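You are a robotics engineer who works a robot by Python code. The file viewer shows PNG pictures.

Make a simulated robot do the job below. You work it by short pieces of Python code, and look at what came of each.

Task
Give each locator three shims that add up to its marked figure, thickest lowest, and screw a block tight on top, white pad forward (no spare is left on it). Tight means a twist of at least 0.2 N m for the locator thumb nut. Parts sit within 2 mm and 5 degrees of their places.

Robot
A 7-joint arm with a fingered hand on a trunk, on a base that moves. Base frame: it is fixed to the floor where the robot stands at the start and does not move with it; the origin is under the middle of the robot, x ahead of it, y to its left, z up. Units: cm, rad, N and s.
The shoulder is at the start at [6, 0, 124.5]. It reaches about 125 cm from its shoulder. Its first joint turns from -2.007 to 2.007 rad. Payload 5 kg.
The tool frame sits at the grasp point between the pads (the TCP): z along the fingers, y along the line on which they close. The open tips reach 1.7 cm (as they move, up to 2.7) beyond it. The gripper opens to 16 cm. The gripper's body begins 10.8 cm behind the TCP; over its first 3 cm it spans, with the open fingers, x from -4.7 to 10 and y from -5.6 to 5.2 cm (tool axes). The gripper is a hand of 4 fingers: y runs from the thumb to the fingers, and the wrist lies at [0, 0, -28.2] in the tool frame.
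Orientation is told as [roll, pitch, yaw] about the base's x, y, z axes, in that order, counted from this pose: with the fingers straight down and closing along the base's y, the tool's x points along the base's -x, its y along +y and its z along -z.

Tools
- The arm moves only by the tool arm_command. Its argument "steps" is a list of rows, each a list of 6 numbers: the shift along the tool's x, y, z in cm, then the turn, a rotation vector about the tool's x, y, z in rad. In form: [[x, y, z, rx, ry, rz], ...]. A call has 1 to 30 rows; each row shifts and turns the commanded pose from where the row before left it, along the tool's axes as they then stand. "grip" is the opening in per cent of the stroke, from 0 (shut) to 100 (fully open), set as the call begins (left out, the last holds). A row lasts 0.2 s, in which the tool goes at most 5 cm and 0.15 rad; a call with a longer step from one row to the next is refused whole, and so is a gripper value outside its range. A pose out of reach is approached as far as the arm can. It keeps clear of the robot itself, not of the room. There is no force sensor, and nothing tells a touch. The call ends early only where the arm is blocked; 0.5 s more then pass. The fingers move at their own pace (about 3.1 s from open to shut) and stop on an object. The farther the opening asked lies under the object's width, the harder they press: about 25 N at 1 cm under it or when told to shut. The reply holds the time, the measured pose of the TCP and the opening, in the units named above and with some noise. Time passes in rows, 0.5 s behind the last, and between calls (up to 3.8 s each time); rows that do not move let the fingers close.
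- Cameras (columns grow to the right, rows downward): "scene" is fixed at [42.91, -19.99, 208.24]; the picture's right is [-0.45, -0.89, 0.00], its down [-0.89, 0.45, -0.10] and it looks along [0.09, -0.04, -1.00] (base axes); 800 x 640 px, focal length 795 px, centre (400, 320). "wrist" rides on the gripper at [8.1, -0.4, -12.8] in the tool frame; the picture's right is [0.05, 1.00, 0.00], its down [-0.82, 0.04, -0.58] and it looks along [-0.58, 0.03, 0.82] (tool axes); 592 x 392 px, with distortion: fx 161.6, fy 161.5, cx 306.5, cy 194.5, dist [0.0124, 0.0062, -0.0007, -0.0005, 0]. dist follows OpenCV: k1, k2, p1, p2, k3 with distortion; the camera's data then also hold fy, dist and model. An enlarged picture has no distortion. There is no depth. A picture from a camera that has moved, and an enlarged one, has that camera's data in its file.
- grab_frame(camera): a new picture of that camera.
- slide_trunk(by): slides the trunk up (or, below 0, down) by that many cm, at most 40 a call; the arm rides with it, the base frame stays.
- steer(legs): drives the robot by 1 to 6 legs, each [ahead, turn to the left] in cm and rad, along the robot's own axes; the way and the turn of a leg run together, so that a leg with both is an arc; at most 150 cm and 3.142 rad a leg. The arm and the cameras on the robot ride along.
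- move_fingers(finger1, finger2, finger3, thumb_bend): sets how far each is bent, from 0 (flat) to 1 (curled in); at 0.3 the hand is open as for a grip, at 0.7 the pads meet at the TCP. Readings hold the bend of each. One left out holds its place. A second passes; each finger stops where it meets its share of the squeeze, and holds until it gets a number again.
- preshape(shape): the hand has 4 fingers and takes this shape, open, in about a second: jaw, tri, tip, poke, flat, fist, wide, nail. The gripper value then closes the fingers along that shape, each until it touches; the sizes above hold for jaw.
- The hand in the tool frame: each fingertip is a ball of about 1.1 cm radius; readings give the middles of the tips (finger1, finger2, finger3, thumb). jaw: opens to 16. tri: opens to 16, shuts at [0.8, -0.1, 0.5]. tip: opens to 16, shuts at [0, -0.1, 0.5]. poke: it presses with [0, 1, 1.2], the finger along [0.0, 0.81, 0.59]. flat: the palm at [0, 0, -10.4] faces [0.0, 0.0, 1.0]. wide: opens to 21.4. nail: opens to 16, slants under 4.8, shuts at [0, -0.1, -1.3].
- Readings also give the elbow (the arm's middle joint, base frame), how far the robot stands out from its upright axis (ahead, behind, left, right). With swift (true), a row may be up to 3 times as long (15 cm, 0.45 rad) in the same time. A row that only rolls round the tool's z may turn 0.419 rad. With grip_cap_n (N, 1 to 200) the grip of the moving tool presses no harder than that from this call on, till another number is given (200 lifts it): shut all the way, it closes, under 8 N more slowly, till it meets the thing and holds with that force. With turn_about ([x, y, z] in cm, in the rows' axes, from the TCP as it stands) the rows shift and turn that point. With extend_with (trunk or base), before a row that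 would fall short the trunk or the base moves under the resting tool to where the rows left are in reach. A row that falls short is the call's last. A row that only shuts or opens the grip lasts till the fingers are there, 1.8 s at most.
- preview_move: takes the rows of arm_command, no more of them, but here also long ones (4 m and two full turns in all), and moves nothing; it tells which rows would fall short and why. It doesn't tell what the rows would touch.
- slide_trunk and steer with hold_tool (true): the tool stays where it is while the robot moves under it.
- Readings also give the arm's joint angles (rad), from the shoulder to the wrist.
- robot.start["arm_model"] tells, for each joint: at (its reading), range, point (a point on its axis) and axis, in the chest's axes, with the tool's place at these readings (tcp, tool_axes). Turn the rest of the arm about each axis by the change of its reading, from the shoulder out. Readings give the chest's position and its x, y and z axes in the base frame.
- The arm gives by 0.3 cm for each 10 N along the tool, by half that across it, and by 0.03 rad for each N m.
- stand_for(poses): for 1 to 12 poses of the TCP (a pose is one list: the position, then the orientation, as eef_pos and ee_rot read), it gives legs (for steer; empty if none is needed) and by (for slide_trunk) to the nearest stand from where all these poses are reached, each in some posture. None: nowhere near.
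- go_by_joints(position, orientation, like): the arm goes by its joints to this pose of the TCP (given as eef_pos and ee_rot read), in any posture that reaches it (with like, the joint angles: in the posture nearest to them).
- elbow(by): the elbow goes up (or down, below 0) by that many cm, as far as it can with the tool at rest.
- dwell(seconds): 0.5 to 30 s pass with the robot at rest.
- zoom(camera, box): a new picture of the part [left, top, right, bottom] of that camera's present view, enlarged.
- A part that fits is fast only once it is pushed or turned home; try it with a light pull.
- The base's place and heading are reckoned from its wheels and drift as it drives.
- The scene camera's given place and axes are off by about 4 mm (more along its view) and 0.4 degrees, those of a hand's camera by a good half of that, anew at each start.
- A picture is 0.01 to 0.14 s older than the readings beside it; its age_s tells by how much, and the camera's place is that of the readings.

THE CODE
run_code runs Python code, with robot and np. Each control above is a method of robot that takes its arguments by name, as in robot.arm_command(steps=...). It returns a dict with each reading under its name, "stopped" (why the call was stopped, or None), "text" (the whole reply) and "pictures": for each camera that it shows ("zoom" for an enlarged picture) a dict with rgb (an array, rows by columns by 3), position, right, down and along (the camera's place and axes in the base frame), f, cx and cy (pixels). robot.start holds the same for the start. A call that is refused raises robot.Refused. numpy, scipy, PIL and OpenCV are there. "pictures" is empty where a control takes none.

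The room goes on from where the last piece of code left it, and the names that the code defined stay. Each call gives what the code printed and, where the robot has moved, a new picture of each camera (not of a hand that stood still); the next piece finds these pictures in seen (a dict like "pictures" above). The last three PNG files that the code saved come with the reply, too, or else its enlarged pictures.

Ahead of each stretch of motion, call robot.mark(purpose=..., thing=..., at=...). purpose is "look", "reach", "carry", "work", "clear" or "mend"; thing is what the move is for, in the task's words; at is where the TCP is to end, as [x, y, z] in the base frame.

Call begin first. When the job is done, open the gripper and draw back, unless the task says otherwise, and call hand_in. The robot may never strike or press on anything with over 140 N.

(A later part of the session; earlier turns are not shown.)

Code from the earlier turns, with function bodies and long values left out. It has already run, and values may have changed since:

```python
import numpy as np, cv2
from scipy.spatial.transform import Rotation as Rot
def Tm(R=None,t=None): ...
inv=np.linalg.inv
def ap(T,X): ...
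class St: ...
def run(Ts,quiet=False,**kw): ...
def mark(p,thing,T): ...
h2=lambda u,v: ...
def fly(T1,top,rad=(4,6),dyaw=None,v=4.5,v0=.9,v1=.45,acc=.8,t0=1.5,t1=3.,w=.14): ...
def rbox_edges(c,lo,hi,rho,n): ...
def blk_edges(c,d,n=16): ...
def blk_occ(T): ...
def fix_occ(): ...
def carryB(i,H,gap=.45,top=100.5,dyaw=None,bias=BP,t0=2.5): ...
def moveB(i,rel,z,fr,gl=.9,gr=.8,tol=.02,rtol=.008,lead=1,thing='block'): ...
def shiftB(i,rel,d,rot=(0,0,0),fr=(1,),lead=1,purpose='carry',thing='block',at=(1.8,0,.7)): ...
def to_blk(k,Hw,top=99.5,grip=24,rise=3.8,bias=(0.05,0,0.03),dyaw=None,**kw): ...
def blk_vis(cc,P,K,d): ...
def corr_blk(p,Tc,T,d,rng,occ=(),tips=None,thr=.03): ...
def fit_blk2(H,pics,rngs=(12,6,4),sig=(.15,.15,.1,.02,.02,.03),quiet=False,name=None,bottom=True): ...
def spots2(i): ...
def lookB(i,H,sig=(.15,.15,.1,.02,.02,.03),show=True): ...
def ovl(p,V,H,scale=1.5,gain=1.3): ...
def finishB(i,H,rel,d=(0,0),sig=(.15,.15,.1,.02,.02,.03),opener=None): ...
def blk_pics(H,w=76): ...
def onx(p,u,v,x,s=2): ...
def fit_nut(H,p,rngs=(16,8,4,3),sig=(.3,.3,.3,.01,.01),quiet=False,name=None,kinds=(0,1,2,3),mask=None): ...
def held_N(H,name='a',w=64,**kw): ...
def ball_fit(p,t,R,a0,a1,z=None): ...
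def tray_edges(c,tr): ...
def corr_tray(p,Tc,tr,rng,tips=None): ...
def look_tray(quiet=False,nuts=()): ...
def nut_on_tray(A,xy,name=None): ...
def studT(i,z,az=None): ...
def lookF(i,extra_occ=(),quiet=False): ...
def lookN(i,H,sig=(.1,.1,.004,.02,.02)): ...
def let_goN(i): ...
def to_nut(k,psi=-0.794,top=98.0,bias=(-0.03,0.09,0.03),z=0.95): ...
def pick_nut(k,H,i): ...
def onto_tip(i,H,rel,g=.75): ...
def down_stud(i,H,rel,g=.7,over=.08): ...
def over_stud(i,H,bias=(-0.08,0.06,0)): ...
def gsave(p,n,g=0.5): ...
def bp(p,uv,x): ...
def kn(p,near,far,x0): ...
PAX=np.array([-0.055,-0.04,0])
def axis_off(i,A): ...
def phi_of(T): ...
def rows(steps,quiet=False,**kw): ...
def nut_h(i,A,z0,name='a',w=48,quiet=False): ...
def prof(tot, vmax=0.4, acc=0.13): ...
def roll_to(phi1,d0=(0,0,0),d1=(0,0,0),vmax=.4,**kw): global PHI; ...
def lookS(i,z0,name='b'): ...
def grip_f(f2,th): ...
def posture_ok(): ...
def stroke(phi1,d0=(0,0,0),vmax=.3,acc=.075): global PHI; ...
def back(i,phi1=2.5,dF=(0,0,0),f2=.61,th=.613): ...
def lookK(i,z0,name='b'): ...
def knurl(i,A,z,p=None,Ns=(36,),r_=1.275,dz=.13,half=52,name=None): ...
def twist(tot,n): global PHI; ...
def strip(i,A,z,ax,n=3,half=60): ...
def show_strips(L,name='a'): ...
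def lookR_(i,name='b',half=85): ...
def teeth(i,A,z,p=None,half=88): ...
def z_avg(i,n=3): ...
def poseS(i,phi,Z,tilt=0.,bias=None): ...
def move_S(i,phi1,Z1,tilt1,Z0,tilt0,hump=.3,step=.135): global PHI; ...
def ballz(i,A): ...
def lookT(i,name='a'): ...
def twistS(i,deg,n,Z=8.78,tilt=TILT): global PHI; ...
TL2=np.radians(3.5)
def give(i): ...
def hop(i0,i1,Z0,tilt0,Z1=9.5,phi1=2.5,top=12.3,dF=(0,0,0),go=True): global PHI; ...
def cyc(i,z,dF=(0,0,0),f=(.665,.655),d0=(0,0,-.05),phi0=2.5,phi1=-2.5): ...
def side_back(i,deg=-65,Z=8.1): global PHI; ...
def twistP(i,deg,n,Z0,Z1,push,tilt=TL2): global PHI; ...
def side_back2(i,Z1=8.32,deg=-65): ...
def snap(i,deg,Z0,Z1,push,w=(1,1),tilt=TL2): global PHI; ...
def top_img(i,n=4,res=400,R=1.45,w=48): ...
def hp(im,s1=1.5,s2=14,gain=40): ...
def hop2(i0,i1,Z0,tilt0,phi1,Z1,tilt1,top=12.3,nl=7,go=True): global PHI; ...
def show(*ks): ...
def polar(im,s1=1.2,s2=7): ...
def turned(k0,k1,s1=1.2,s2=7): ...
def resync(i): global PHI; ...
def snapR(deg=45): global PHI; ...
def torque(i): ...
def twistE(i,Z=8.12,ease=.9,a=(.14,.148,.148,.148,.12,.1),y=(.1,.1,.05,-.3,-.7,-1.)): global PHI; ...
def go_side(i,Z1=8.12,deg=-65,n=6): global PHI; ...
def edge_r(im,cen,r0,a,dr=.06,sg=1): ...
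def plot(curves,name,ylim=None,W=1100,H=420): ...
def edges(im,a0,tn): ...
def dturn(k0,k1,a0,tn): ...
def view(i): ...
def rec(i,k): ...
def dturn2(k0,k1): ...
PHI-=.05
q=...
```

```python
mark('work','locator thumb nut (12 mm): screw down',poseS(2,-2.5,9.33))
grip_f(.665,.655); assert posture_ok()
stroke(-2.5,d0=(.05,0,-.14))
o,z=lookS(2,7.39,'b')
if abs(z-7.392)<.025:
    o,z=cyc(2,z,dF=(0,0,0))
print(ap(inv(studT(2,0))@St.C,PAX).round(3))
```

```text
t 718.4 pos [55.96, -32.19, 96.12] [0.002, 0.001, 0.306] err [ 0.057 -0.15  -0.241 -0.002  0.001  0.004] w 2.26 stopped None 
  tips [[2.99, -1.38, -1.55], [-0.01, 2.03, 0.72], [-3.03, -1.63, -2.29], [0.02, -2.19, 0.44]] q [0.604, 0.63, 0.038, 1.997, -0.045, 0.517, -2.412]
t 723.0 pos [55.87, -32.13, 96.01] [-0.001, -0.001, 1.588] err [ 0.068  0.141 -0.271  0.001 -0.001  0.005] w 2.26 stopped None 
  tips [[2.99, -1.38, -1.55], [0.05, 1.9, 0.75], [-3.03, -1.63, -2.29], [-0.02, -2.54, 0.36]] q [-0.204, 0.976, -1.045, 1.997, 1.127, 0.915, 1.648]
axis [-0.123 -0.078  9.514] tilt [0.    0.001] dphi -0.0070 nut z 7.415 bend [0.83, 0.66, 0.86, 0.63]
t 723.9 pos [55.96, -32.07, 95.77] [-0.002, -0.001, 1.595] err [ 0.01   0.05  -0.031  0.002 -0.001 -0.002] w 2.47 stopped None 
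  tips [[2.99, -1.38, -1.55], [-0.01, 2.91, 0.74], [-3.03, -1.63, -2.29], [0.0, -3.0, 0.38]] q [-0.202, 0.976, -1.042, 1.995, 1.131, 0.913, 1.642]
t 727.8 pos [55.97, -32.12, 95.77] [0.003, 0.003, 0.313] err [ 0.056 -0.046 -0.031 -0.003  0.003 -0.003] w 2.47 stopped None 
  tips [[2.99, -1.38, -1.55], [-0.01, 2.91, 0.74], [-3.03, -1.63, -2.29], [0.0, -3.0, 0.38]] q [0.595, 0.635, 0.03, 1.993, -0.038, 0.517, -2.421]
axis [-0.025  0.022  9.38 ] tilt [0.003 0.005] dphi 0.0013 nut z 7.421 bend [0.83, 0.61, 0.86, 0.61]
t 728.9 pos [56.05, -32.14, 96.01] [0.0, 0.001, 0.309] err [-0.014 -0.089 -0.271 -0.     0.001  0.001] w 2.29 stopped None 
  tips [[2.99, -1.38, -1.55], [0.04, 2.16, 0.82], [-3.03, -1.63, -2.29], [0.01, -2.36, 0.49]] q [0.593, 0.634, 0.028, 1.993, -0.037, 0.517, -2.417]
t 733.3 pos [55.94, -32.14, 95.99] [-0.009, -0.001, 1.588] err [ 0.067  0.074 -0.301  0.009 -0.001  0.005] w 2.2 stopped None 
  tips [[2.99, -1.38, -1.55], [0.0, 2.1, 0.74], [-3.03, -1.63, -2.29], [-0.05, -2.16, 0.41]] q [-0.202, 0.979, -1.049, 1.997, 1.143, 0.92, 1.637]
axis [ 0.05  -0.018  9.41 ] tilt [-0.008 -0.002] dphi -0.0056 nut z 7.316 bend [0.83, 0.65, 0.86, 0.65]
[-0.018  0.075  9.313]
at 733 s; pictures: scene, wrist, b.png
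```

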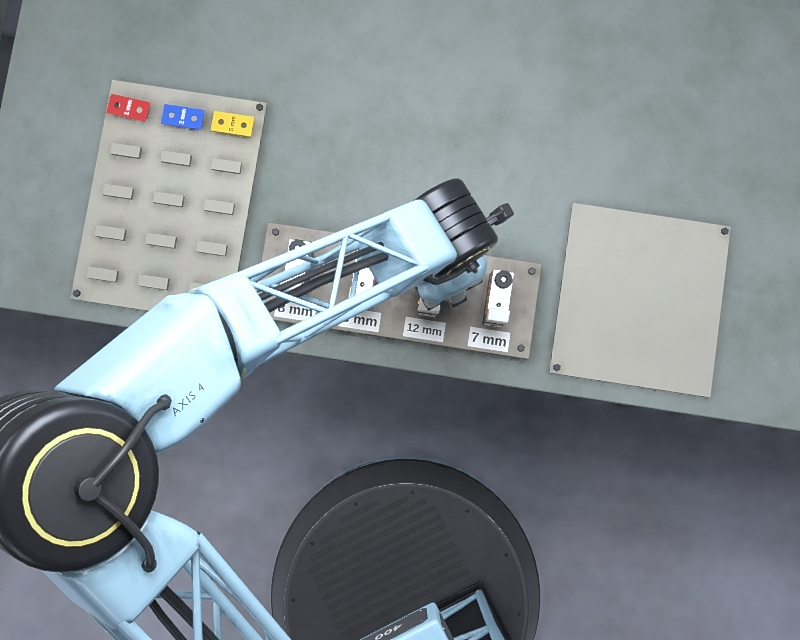

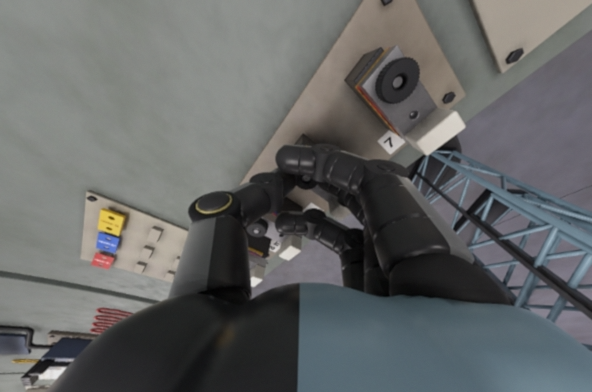

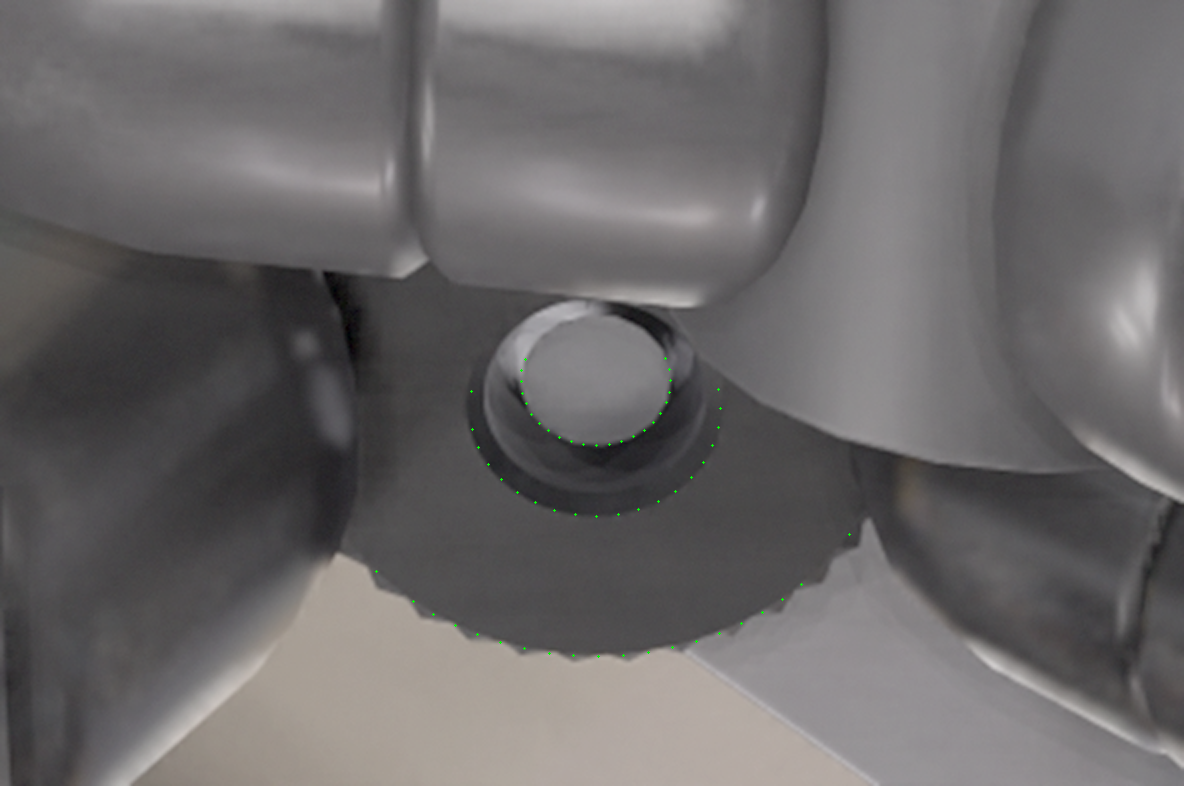

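```python
mark('work','locator thumb nut (12 mm): screw down',poseS(2,-2.5,9.1))
for dF,f in [((0,-.04,-.02),(.668,.658)),((0,0,-.04),(.672,.661)),((0,0,-.05),(.675,.66))]:
    z0=z; o,z=cyc(2,z,dF=dF,f=f,d0=(0,0,-.04))
    if abs(z0-z-.098)>.025: print('check'); break
print(ap(inv(studT(2,0))@St.C,PAX).round(3)); lookT(2,'a')
```

```text
t 734.1 pos [56.04, -32.18, 95.76] [-0.007, -0.003, 1.595] err [ 0.109 -0.025 -0.071  0.007 -0.003 -0.002] w 2.56 stopped None 
  tips [[2.99, -1.38, -1.55], [-0.03, 2.9, 0.73], [-3.03, -1.63, -2.29], [0.03, -3.26, 0.31]] q [-0.202, 0.979, -1.045, 1.997, 1.141, 0.918, 1.634]
t 738.0 pos [55.97, -32.24, 95.74] [0.003, 0.005, 0.313] err [ 0.06  -0.123 -0.071 -0.003  0.005 -0.003] w 2.52 stopped None 
  tips [[2.99, -1.38, -1.55], [-0.03, 2.9, 0.73], [-3.03, -1.63, -2.29], [-0.01, -3.07, 0.38]] q [0.592, 0.639, 0.024, 1.991, -0.03, 0.515, -2.428]
axis [0.081 0.003 9.316] tilt [0.003 0.005] dphi 0.0001 nut z 7.320 bend [0.83, 0.61, 0.86, 0.61]
t 739.3 pos [55.86, -32.24, 95.72] [0.004, 0.001, 0.308] err [ 0.165 -0.09  -0.051 -0.004  0.001  0.002] w 2.25 stopped None 
  tips [[2.99, -1.38, -1.55], [-0.05, 1.95, 0.74], [-3.03, -1.63, -2.29], [-0.01, -2.36, 0.34]] q [0.592, 0.639, 0.024, 1.993, -0.03, 0.515, -2.426]
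t 743.8 pos [55.87, -32.23, 95.63] [-0.003, -0.003, 1.588] err [ 0.141  0.095 -0.001  0.003 -0.003  0.005] w 2.3 stopped None 
  tips [[2.99, -1.38, -1.55], [-0.01, 1.85, 0.55], [-3.03, -1.63, -2.29], [-0.02, -2.42, 0.37]] q [-0.204, 0.984, -1.052, 1.998, 1.143, 0.923, 1.635]
axis [-0.099 -0.126  9.288] tilt [-0.004 -0.002] dphi -0.0065 nut z 7.211 bend [0.83, 0.66, 0.86, 0.64]
t 744.6 pos [55.85, -32.2, 95.74] [-0.003, -0.001, 1.596] err [ 0.111  0.115 -0.111  0.003 -0.001 -0.003] w 2.56 stopped None 
  tips [[2.99, -1.38, -1.55], [0.0, 2.87, 0.66], [-3.03, -1.63, -2.29], [0.05, -3.2, 0.42]] q [-0.204, 0.984, -1.051, 1.997, 1.141, 0.923, 1.632]
t 748.5 pos [55.97, -32.32, 95.76] [0.002, 0.002, 0.313] err [ 0.064 -0.225 -0.171 -0.002  0.002 -0.003] w 2.5 stopped None 
  tips [[2.99, -1.38, -1.55], [0.0, 2.87, 0.66], [-3.03, -1.63, -2.29], [0.02, -3.08, 0.35]] q [0.586, 0.639, 0.017, 1.993, -0.019, 0.513, -2.44]
axis [0.072 0.011 9.295] tilt [0.003 0.003] dphi 0.0035 nut z 7.209 bend [0.83, 0.61, 0.86, 0.6]
t 749.6 pos [55.93, -32.37, 95.79] [0.003, 0.0, 0.311] err [ 0.117 -0.26  -0.201 -0.003  0.    -0.001] w 2.24 stopped None 
  tips [[2.99, -1.38, -1.55], [0.01, 2.14, 0.82], [-3.03, -1.63, -2.29], [0.04, -2.2, 0.45]] q [0.586, 0.637, 0.017, 1.993, -0.017, 0.513, -2.438]
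t 753.9 pos [55.82, -32.3, 95.78] [-0.004, -0.002, 1.598] err [ 0.224  0.121 -0.231  0.004 -0.002 -0.005] w 2.31 stopped None 
  tips [[2.99, -1.38, -1.55], [0.04, 1.84, 0.75], [-3.03, -1.63, -2.29], [-0.02, -2.3, 0.55]] q [-0.213, 0.991, -1.066, 1.998, 1.152, 0.934, 1.62]
axis [-0.096 -0.074  9.425] tilt [-0.004 -0.001] dphi 0.0048 nut z 7.118 bend [0.83, 0.66, 0.86, 0.66]
t 754.8 pos [55.85, -32.24, 95.61] [-0.001, 0.0, 1.601] err [ 0.165  0.09  -0.061  0.001 -0.    -0.008] w 2.57 stopped None 
  tips [[2.99, -1.38, -1.55], [-0.01, 2.92, 0.51], [-3.03, -1.63, -2.29], [-0.01, -3.18, 0.43]] q [-0.213, 0.993, -1.063, 1.998, 1.154, 0.932, 1.62]
t 758.8 pos [56.12, -32.14, 95.62] [0.003, 0.003, 0.313] err [-0.155 -0.12  -0.121 -0.003  0.003 -0.003] w 2.5 stopped None 
  tips [[2.99, -1.38, -1.55], [-0.01, 2.92, 0.51], [-3.03, -1.63, -2.29], [0.04, -3.11, 0.39]] q [0.576, 0.642, 0.003, 1.993, -0.003, 0.51, -2.454]
axis [0.006 0.073 9.093] tilt [0.004 0.004] dphi 0.0022 nut z 7.123 bend [0.83, 0.61, 0.86, 0.61]
t 760.0 pos [55.98, -32.25, 95.59] [0.001, 0.001, 0.311] err [ 0.012 -0.182 -0.091 -0.001  0.001 -0.001] w 2.24 stopped None 
  tips [[2.99, -1.38, -1.55], [-0.01, 2.04, 0.8], [-3.03, -1.63, -2.29], [-0.01, -2.12, 0.39]] q [0.574, 0.642, 0.003, 1.991, -0.002, 0.51, -2.452]
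t 764.5 pos [56.03, -32.28, 95.72] [-0.008, -0.001, 1.59] err [ 0.187 -0.109 -0.261  0.008 -0.001  0.003] w 2.06 stopped None 
  tips [[2.99, -1.38, -1.55], [-0.01, 2.04, 0.8], [-3.03, -1.63, -2.29], [0.03, -1.77, 0.2]] q [-0.213, 0.998, -1.068, 1.997, 1.164, 0.939, 1.623]
axis [ 0.066 -0.019  9.309] tilt [-0.007 -0.002] dphi -0.0049 nut z 7.014 bend [0.83, 0.65, 0.86, 0.66]
[-0.082  0.     9.083]
axis [ 0.07  -0.015  9.31 ] PHI -2.500 dphi -0.0050 q7 1.623 nut z 7.013 teeth phase 7.92 amp 0.112 arc 66 | finger r 1.98 z 8.34, thumb r 1.83 z 8.97
at 765 s; pictures: scene, wrist, b.png, a.png
```

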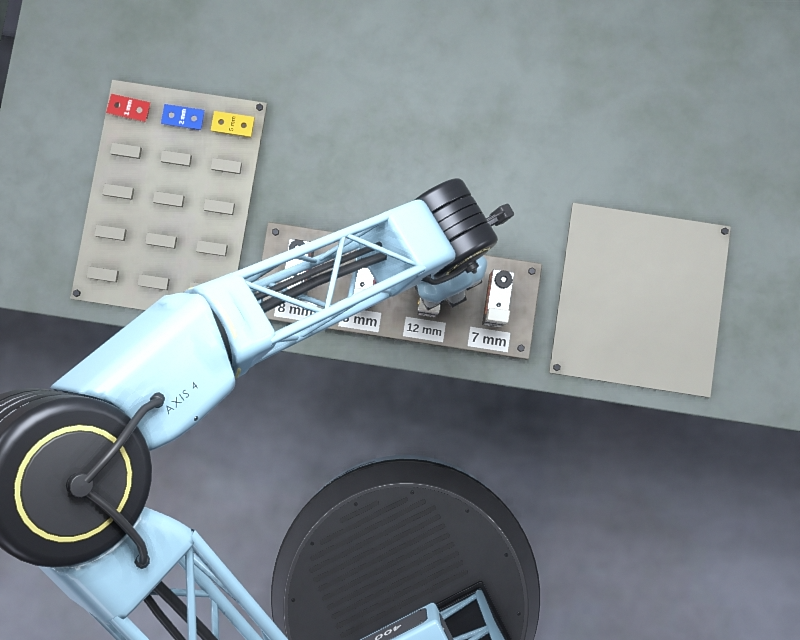

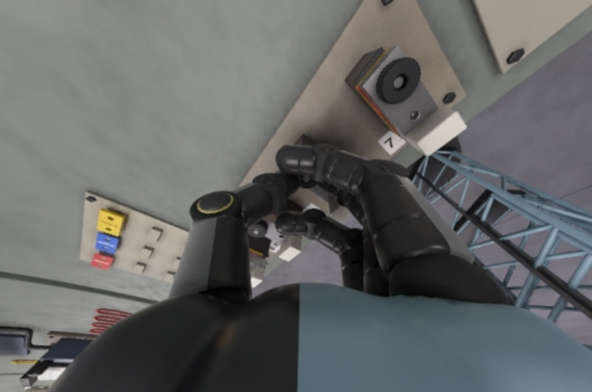

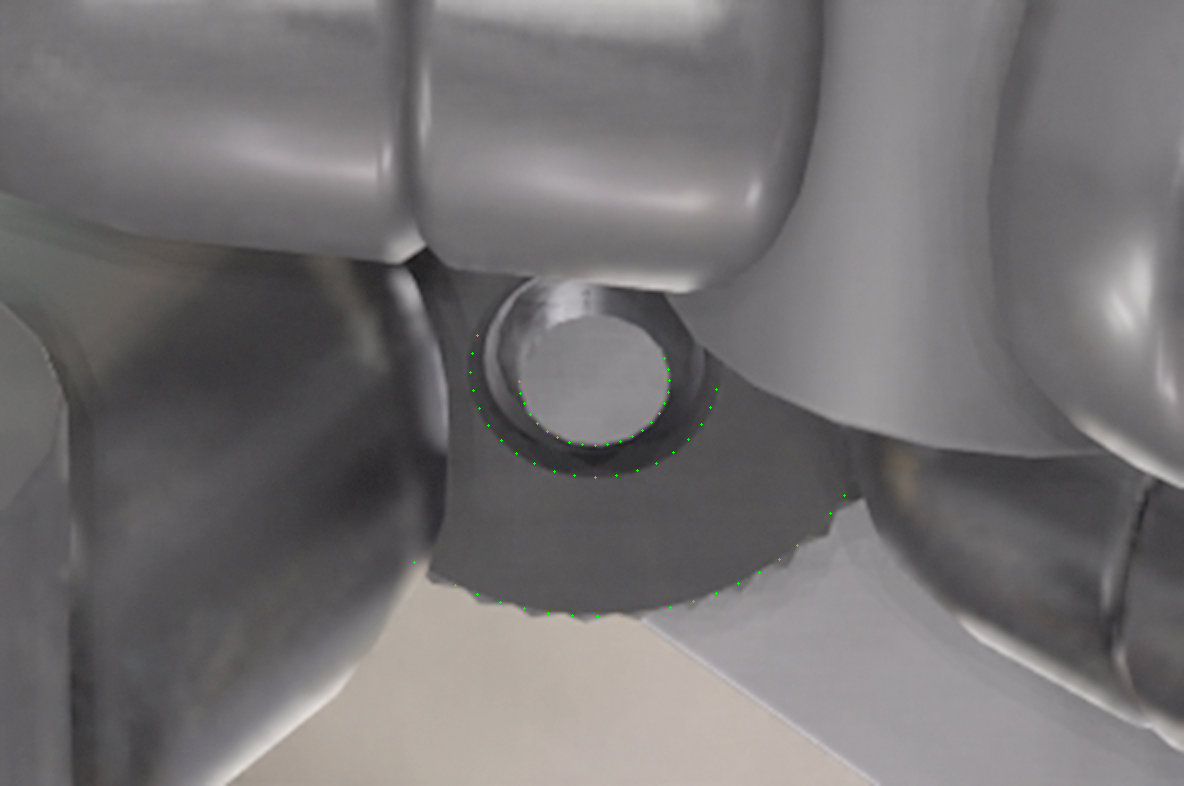

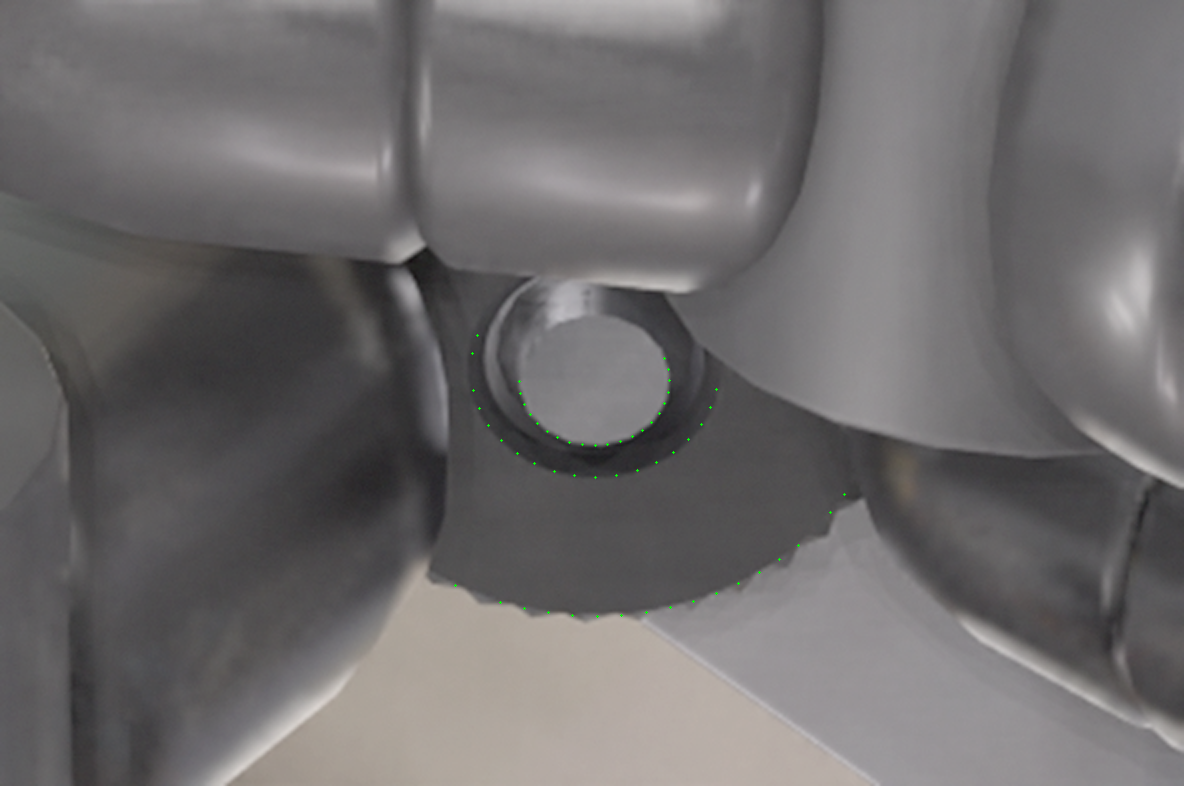

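```python
mark('work','locator thumb nut (12 mm): screw down',poseS(2,np.radians(-65),9.05))
o,z=cyc(2,z,dF=(0,0,-.03),f=(.675,.662),d0=(0,0,-.02),phi0=.87,phi1=np.radians(-65))
lookT(2,'a')
def down_side(i,Z1=8.25):
    global PHI
    grip_f(.605,.613); assert posture_ok()
    T0=St.C.copy(); T1=poseS(i,PHI,Z1,TL2); rv=Rot.from_matrix(T1[:3,:3]@T0[:3,:3].T).as_rotvec()
    run([Tm(Rot.from_rotvec(rv*a).as_matrix()@T0[:3,:3],T0[:3,3]+(T1[:3,3]-T0[:3,3])*a) for a in (.35,.8,1)])
mark('work','locator thumb nut (12 mm): tighten',poseS(2,np.radians(-111),8.25,TL2))
down_side(2); e,q=give(2); print(z_avg(2,2)); rec(2,'L3p'); dturn2('L1E','L3p'); dturn2('L2r','L3p')
```

```text
t 765.6 pos [55.96, -32.2, 95.57] [-0.003, -0.003, 1.594] err [ 0.105 -0.04  -0.111  0.003 -0.003 -0.001] w 2.49 stopped None 
  tips [[2.99, -1.38, -1.55], [-0.01, 2.77, 0.58], [-3.03, -1.63, -2.29], [0.0, -3.1, 0.43]] q [-0.213, 1.0, -1.066, 1.997, 1.161, 0.937, 1.62]
t 768.6 pos [55.8, -32.17, 95.5] [0.002, 0.0, -1.322] err [-0.043 -0.132 -0.071 -0.002 -0.     0.002] w 2.49 stopped None 
  tips [[2.99, -1.38, -1.55], [-0.01, 2.77, 0.58], [-3.03, -1.63, -2.29], [0.0, -3.1, 0.43]] q [0.253, 0.681, -0.401, 1.998, 0.487, 0.555, -1.243]
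axis [-0.106 -0.101  9.107] tilt [0.002 0.   ] dphi -0.0020 nut z 7.006 bend [0.83, 0.61, 0.86, 0.61]
t 770.0 pos [55.7, -32.2, 95.62] [0.005, -0.001, -1.321] err [-0.047 -0.236 -0.191 -0.005 -0.001  0.001] w 2.18 stopped None 
  tips [[2.99, -1.38, -1.55], [-0.02, 2.37, 0.82], [-3.03, -1.63, -2.29], [0.01, -2.03, 0.41]] q [0.255, 0.679, -0.4, 1.998, 0.487, 0.555, -1.244]
t 772.4 pos [55.83, -32.08, 95.59] [0.001, -0.002, 2.964] err [-0.144  0.019 -0.181 -0.001 -0.002 -0.005] w 2.19 stopped None 
  tips [[2.99, -1.38, -1.55], [0.01, 2.15, 0.81], [-3.03, -1.63, -2.29], [0.0, -2.08, 0.4]] q [-0.082, 0.846, -0.85, 1.995, 0.951, 0.764, 0.391]
axis [-0.084  0.054  9.211] tilt [-0.001 -0.002] dphi 0.0060 nut z 6.970 bend [0.83, 0.64, 0.86, 0.66]
axis [-0.086  0.054  9.211] PHI -1.134 dphi 0.0060 q7 0.391 nut z 6.970 teeth phase 5.20 amp 0.089 arc 27 | finger r 2.05 z 8.25, thumb r 2.18 z 8.66
t 773.2 pos [55.88, -32.09, 95.62] [0.001, -0.001, 2.961] err [-0.093  0.02  -0.211 -0.001 -0.001 -0.002] w 2.59 stopped None 
  tips [[2.99, -1.38, -1.55], [-0.05, 3.04, 0.7], [-3.03, -1.63, -2.29], [-0.04, -3.24, 0.4]] q [-0.082, 0.848, -0.85, 1.995, 0.953, 0.761, 0.393]
t 774.2 pos [55.93, -32.22, 94.64] [0.054, 0.002, 2.958] err [-0.126  0.194  0.002  0.007  0.002  0.001] w 2.51 stopped None 
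  tips [[2.99, -1.38, -1.55], [-0.05, 3.04, 0.7], [-3.03, -1.63, -2.29], [-0.02, -3.05, 0.46]] q [-0.113, 0.864, -0.855, 2.009, 0.962, 0.705, 0.408]
act-cmd (tool) [ 0.082  0.019 -0.008] yaw -0.0010 thumb F [-1.25  2.83  7.49] finger F [ 1.3  -2.71  7.58] teeth phase 4.84 amp 0.183 arc 79
[6.975 6.975]
L3p [-2.563  0.63 ]
L1E -> L3p turn 14.5 +- 3.5 deg
L2r -> L3p turn 7.0 +- 3.7 deg
at 774 s; pictures: scene, wrist, b.png, a.png
```

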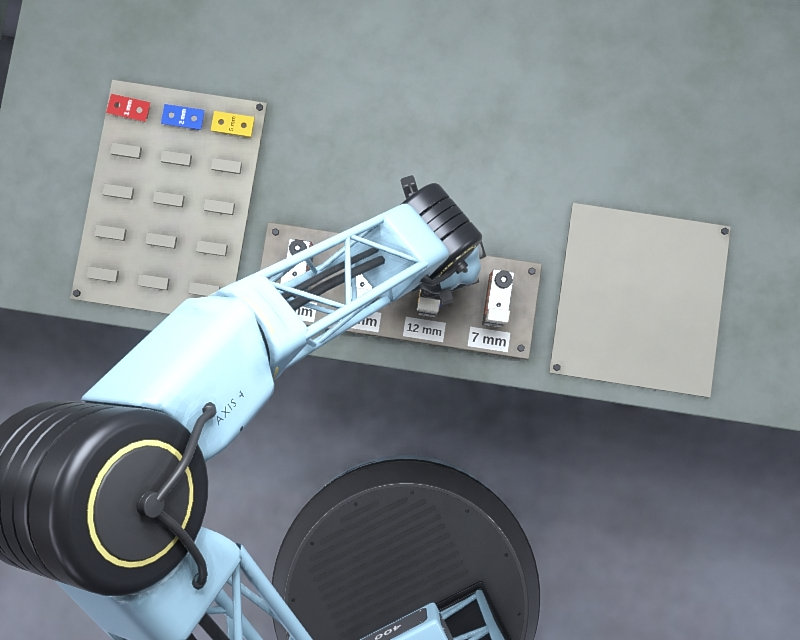

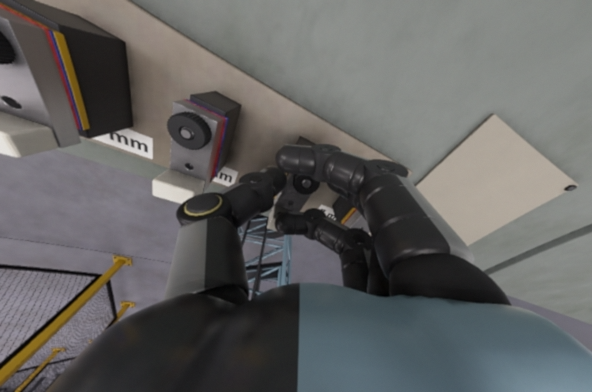

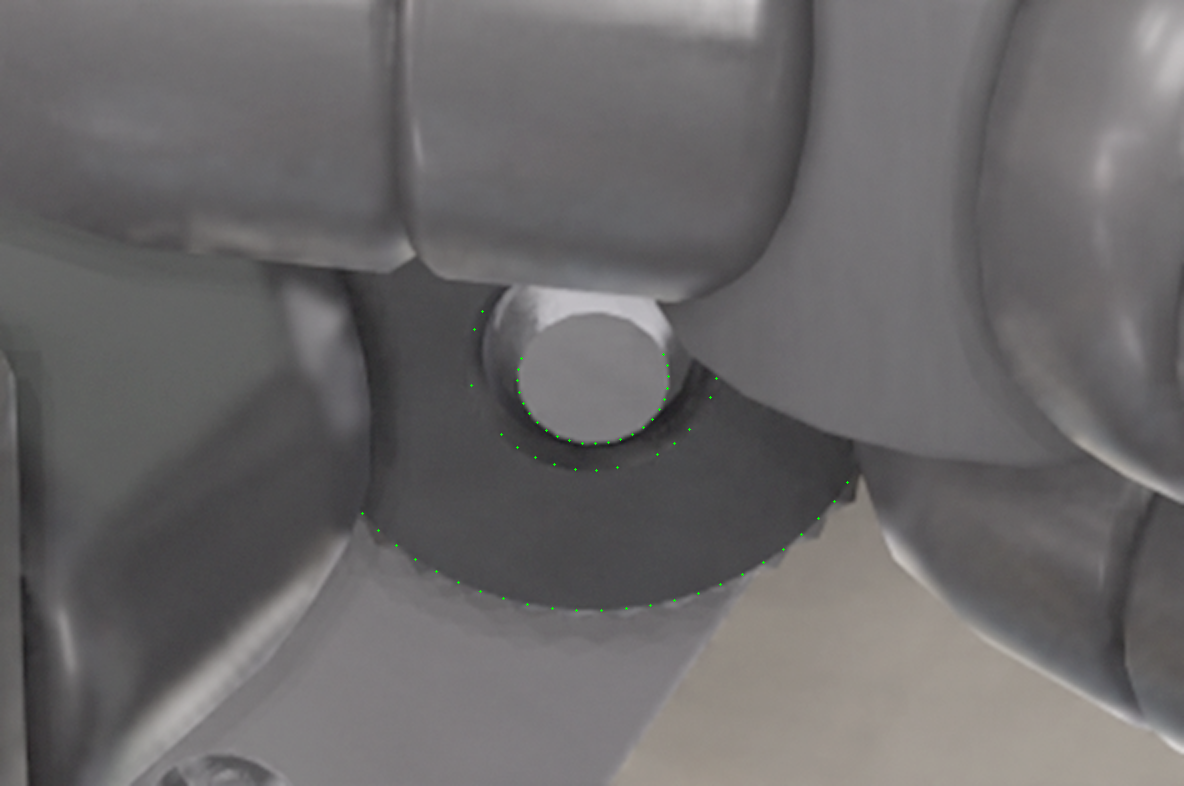

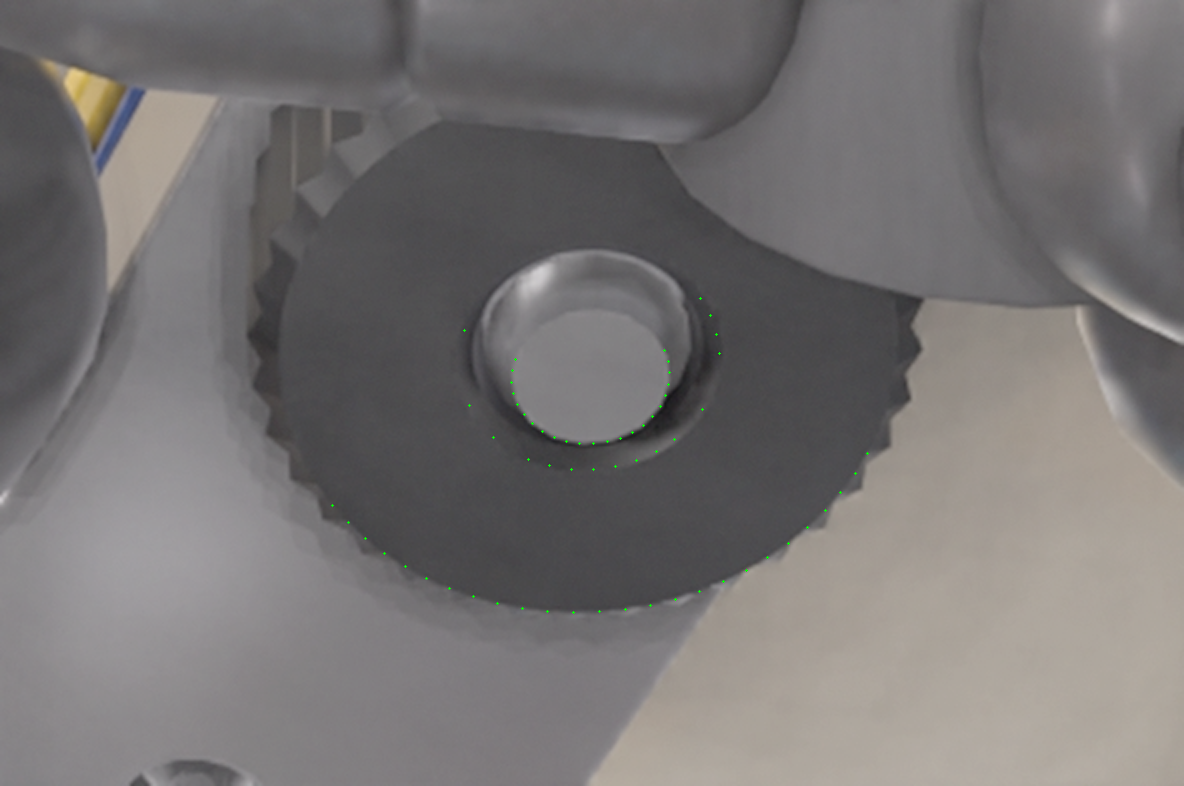

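```python
grip_f(.72,.71); e,q=give(2); rT=np.hypot(*q[1][:2]); print(posture_ok(),rT)
if posture_ok() and rT<2.15 and q[1][2]<8.02:
    twistE(2,Z=8.22,y=(.1,.1,0,-.35,-.7,-1.)); torque(2)
    grip_f(.6,.613); assert posture_ok()
    mark('clear','locator thumb nut (12 mm)',poseS(2,np.radians(-65),8.25,TL2))
    go_side(2,Z1=8.25); give(2); print(z_avg(2,2)); rec(2,'L3q'); dturn2('L3p','L3q'); dturn2('L1E','L3q')
```

```text
t 775.1 pos [56.17, -31.89, 94.95] [0.053, 0.002, 2.96] err [ 0.05  -0.155 -0.33   0.008  0.002 -0.001] w 2.39 stopped None 
  tips [[2.99, -1.38, -1.55], [-0.02, 2.44, 0.82], [-3.03, -1.63, -2.29], [-0.04, -2.23, 0.64]] q [-0.117, 0.86, -0.857, 2.009, 0.96, 0.71, 0.414]
act-cmd (tool) [ 0.096 -0.263 -0.287] yaw 0.0004 thumb F [-1.03  2.35  7.62] finger F [ 0.96 -1.88  7.68] teeth phase 4.80 amp 0.161 arc 58
True 2.5641134963798398
at 775 s; pictures: scene, wrist, a.png
```

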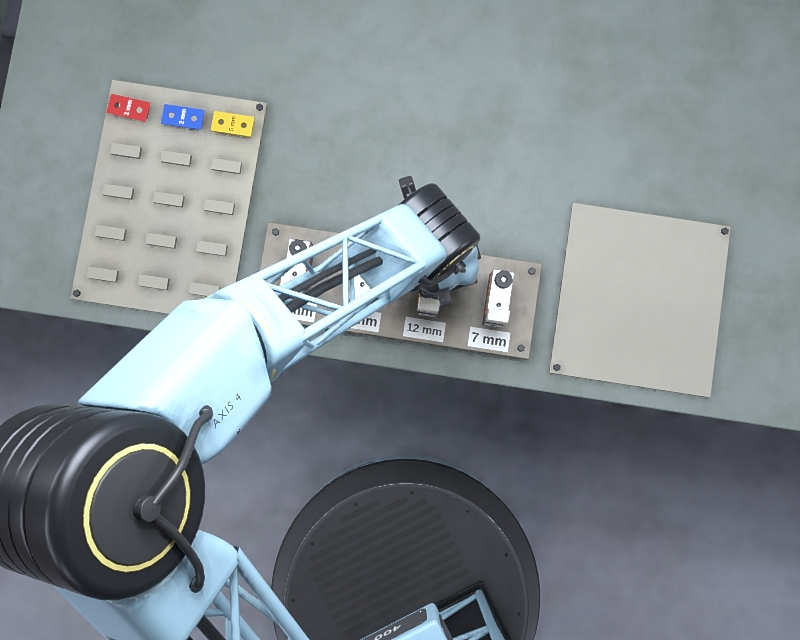

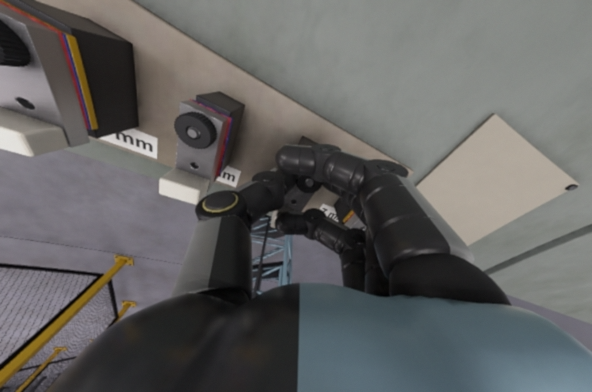

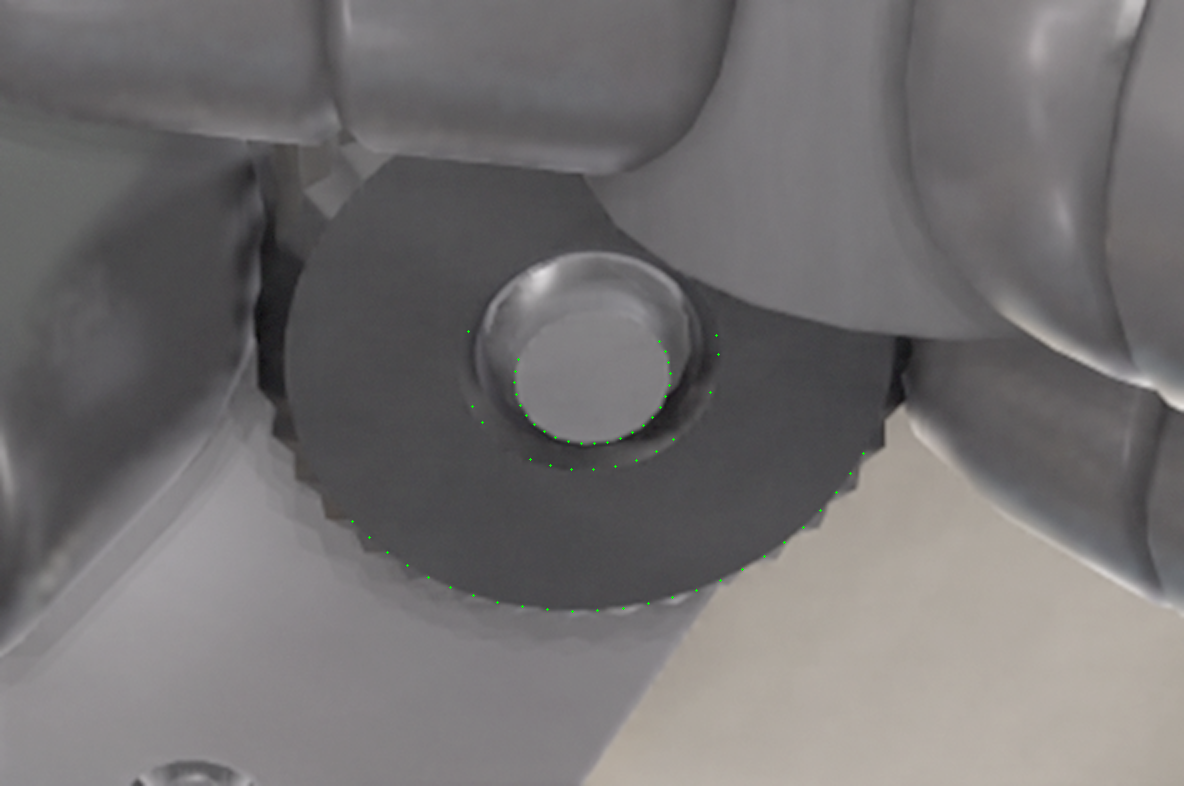

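```python
mark('work','locator thumb nut (12 mm): tighten',poseS(2,np.radians(-113),8.4,TL2))
run([poseS(2,PHI-.05,8.5,TL2)]); PHI-=.05
grip_f(.72,.71); e,q=give(2); rT=np.hypot(*q[1][:2]); print(posture_ok(),rT)
```

```text
t 775.6 pos [56.14, -31.93, 95.11] [0.055, 0.001, 2.914] err [ 0.021 -0.119 -0.238  0.006  0.001 -0.005] w 2.32 stopped None 
  tips [[2.99, -1.38, -1.55], [-0.03, 2.29, 0.82], [-3.03, -1.63, -2.29], [-0.04, -1.98, 0.75]] q [-0.127, 0.867, -0.871, 2.007, 0.96, 0.719, 0.461]
t 776.8 pos [56.15, -31.71, 95.07] [0.067, 0.0, 2.916] err [-0.02  -0.338 -0.211 -0.006  0.    -0.007] w 2.17 stopped None 
  tips [[2.99, -1.38, -1.55], [0.02, 2.44, 0.74], [-3.03, -1.63, -2.29], [-0.05, -1.61, 0.57]] q [-0.138, 0.869, -0.874, 2.011, 0.958, 0.71, 0.466]
act-cmd (tool) [ 0.166 -0.406 -0.148] yaw -0.0069 thumb F [-0.68  1.95  7.8 ] finger F [ 0.93 -1.76  7.9 ] teeth phase 5.02 amp 0.127 arc 42
True 2.0709263036365932
at 777 s; pictures: scene, wrist, a.png
```

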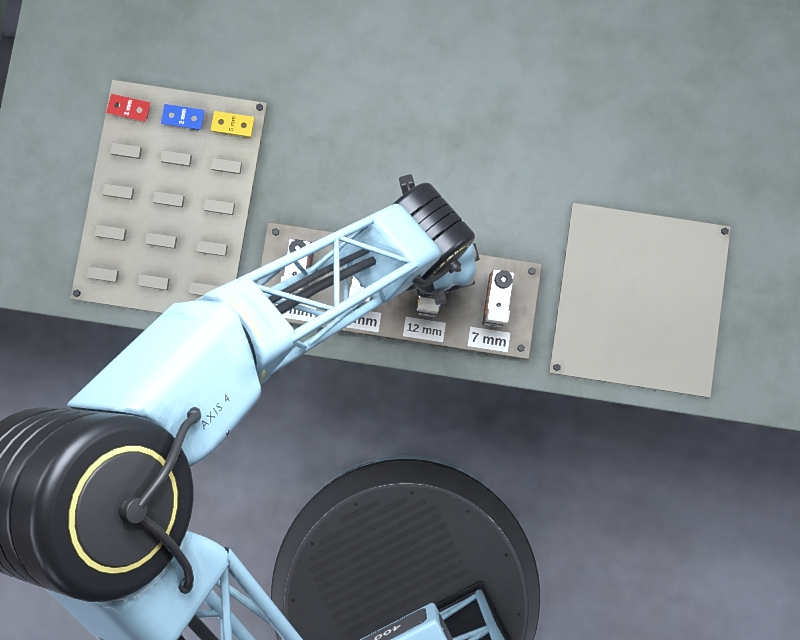

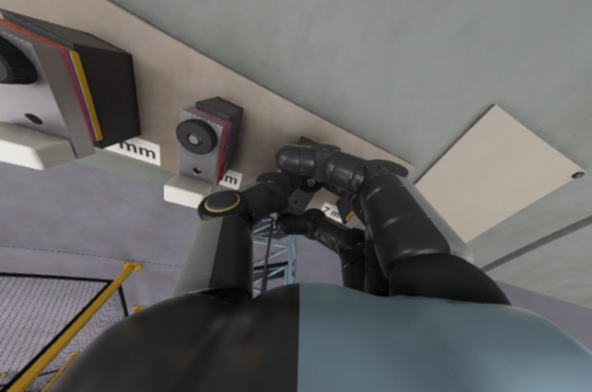

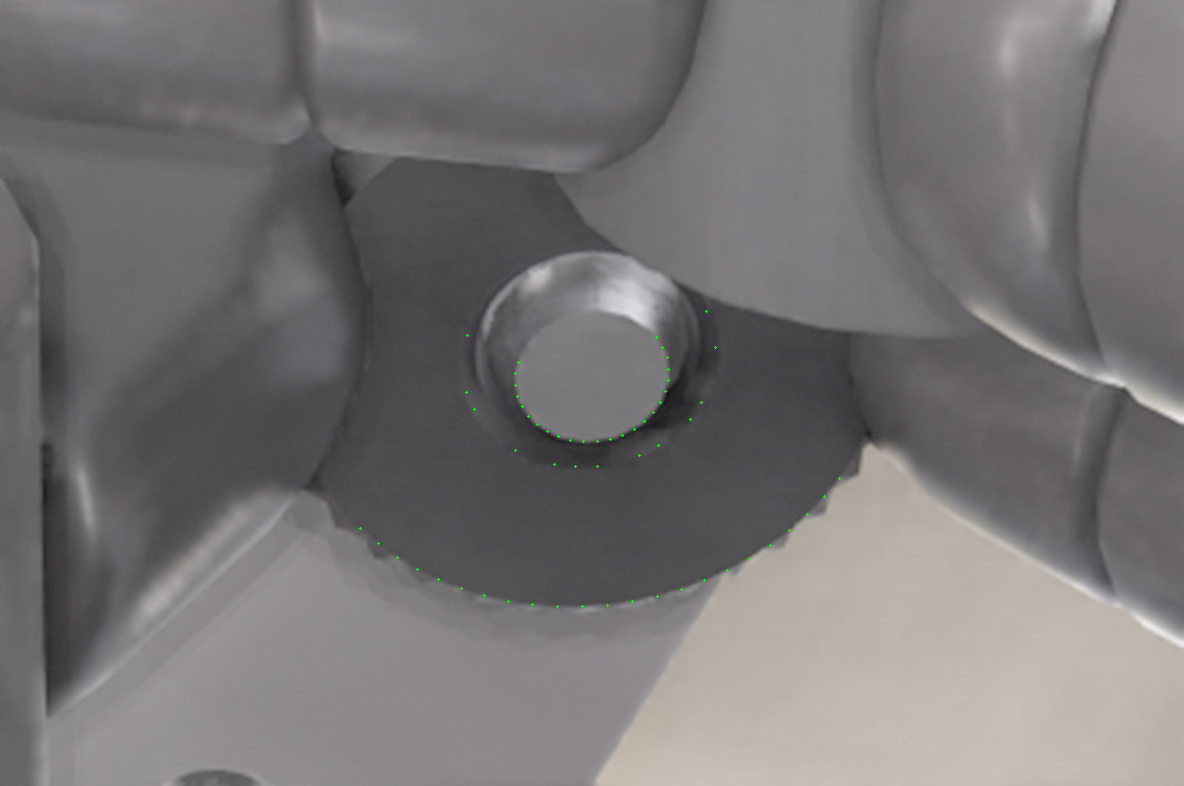

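```python
twistE(2,Z=8.35,y=(.1,.1,-.05,-.4,-.75,-1.)); torque(2)
grip_f(.6,.613); assert posture_ok()
mark('clear','locator thumb nut (12 mm)',poseS(2,np.radians(-68),8.3,TL2))
go_side(2,Z1=8.3,deg=-65); give(2); print(z_avg(2,2)); rec(2,'L3q'); dturn2('L3p','L3q'); dturn2('L1E','L3q')
```

```text
t 778.4 pos [56.78, -31.81, 95.02] [0.063, 0.002, 2.113] err [ 0.117  0.163 -0.336 -0.002  0.003 -0.008] w 2.12 stopped None 
  tips [[2.99, -1.38, -1.55], [-0.03, 2.91, 0.91], [-3.03, -1.63, -2.29], [0.05, -1.2, 0.39]] q [-0.22, 0.995, -1.023, 1.96, 1.058, 0.89, 1.22]
give [ 0.11  0.01 -0.21] yaw -0.0123 net normal 0 N, along the rim -7 N thumb [0.98 1.92 7.89] finger [-0.72 -1.85  7.63]
t 779.6 pos [56.77, -31.7, 94.86] [0.057, -0.001, 2.105] err [ 0.017  0.106 -0.179  0.004 -0.001 -0.   ] w 2.51 stopped None 
  tips [[2.99, -1.38, -1.55], [0.05, 3.06, 0.61], [-3.03, -1.63, -2.29], [-0.02, -3.11, 0.37]] q [-0.216, 0.995, -1.021, 1.962, 1.063, 0.89, 1.222]
t 782.0 pos [56.0, -31.98, 94.86] [0.059, 0.002, 2.963] err [-0.101 -0.044 -0.183  0.002  0.002 -0.004] w 2.51 stopped None 
  tips [[2.99, -1.38, -1.55], [0.0, 2.99, 0.72], [-3.03, -1.63, -2.29], [-0.02, -3.11, 0.37]] q [-0.122, 0.867, -0.862, 2.011, 0.965, 0.705, 0.407]
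act-cmd (tool) [ 0.137 -0.091 -0.147] yaw -0.0043 thumb F [-1.29  3.01  7.74] finger F [ 1.34 -2.51  7.75] teeth phase 9.41 amp 0.197 arc 71
[6.976 6.975]
L3q [-2.54   0.625]
L3p -> L3q turn -4.4 +- 5.0 deg
L1E -> L3q turn 10.2 +- 4.3 deg
at 782 s; pictures: scene, wrist, a.png
```

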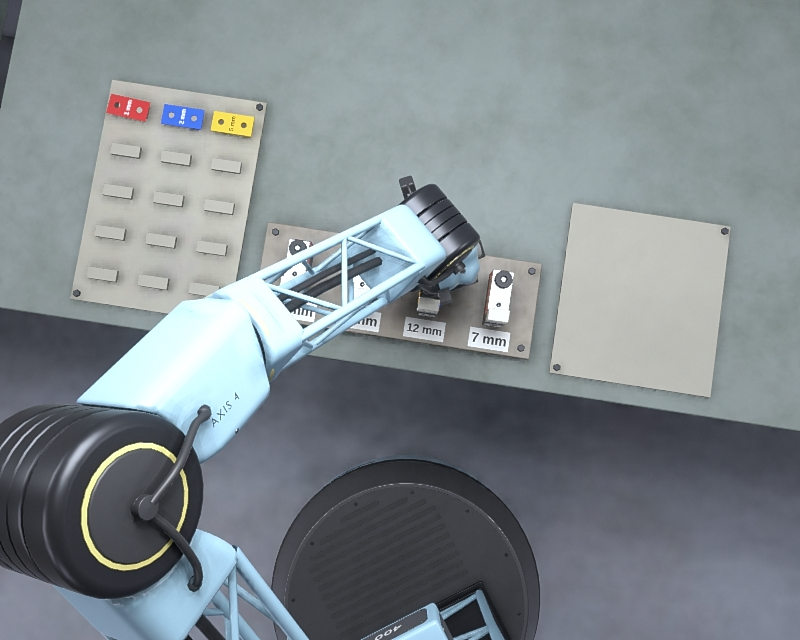

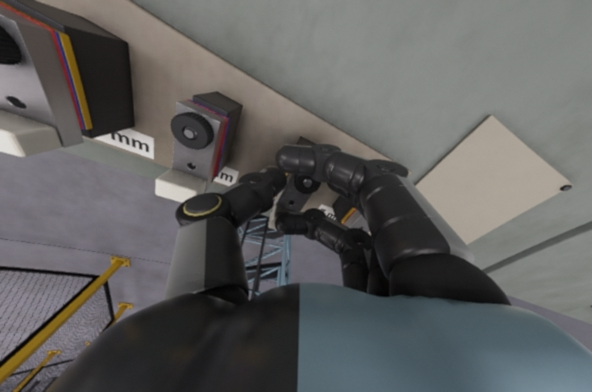

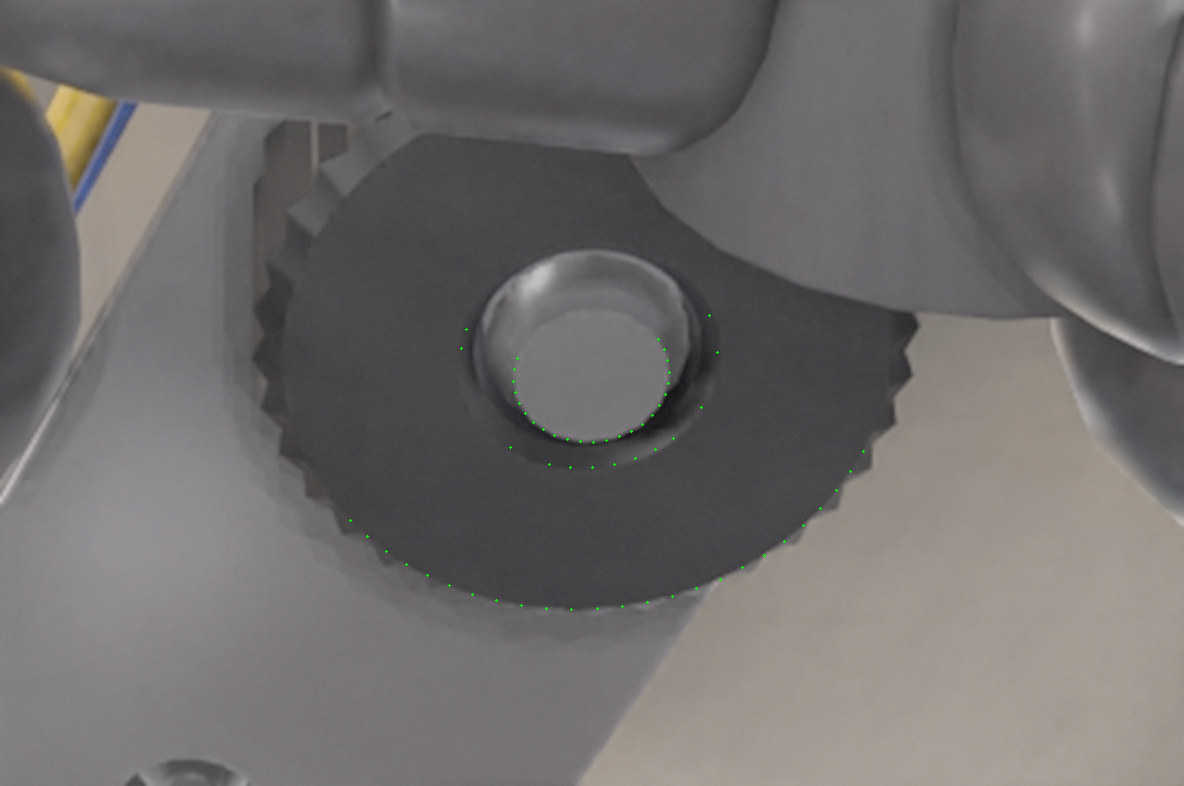

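```python
mark('work','locator thumb nut (12 mm): tighten',poseS(2,np.radians(-112),8.2,TL2))
run([poseS(2,PHI-.03,8.2,TL2)]); PHI-=.03
e,q=give(2)
grip_f(.72,.71); e,q=give(2); rT=np.hypot(*q[1][:2]); print(posture_ok(),rT)
```

```text
t 782.6 pos [56.13, -32.18, 94.7] [0.059, 0.0, 2.932] err [ 0.067  0.121 -0.113  0.002  0.    -0.003] w 2.51 stopped None 
  tips [[2.99, -1.38, -1.55], [0.0, 2.99, 0.72], [-3.03, -1.63, -2.29], [-0.02, -3.11, 0.37]] q [-0.124, 0.873, -0.867, 2.009, 0.969, 0.71, 0.435]
act-cmd (tool) [ 0.089 -0.002 -0.107] yaw -0.0032 thumb F [-1.2   2.94  7.6 ] finger F [ 1.25 -2.66  7.62] teeth phase 9.47 amp 0.182 arc 82
t 783.6 pos [56.06, -31.87, 94.98] [0.058, 0.002, 2.933] err [-0.067 -0.149 -0.41   0.003  0.002 -0.004] w 2.38 stopped None 
  tips [[2.99, -1.38, -1.55], [-0.05, 2.48, 0.76], [-3.03, -1.63, -2.29], [0.02, -2.18, 0.75]] q [-0.129, 0.869, -0.869, 2.009, 0.967, 0.714, 0.44]
act-cmd (tool) [ 0.15  -0.325 -0.314] yaw -0.0020 thumb F [-0.86  2.42  7.47] finger F [ 0.92 -1.88  7.73] teeth phase 9.50 amp 0.152 arc 54
True 2.5711616017644205
at 784 s; pictures: scene, wrist, a.png
```

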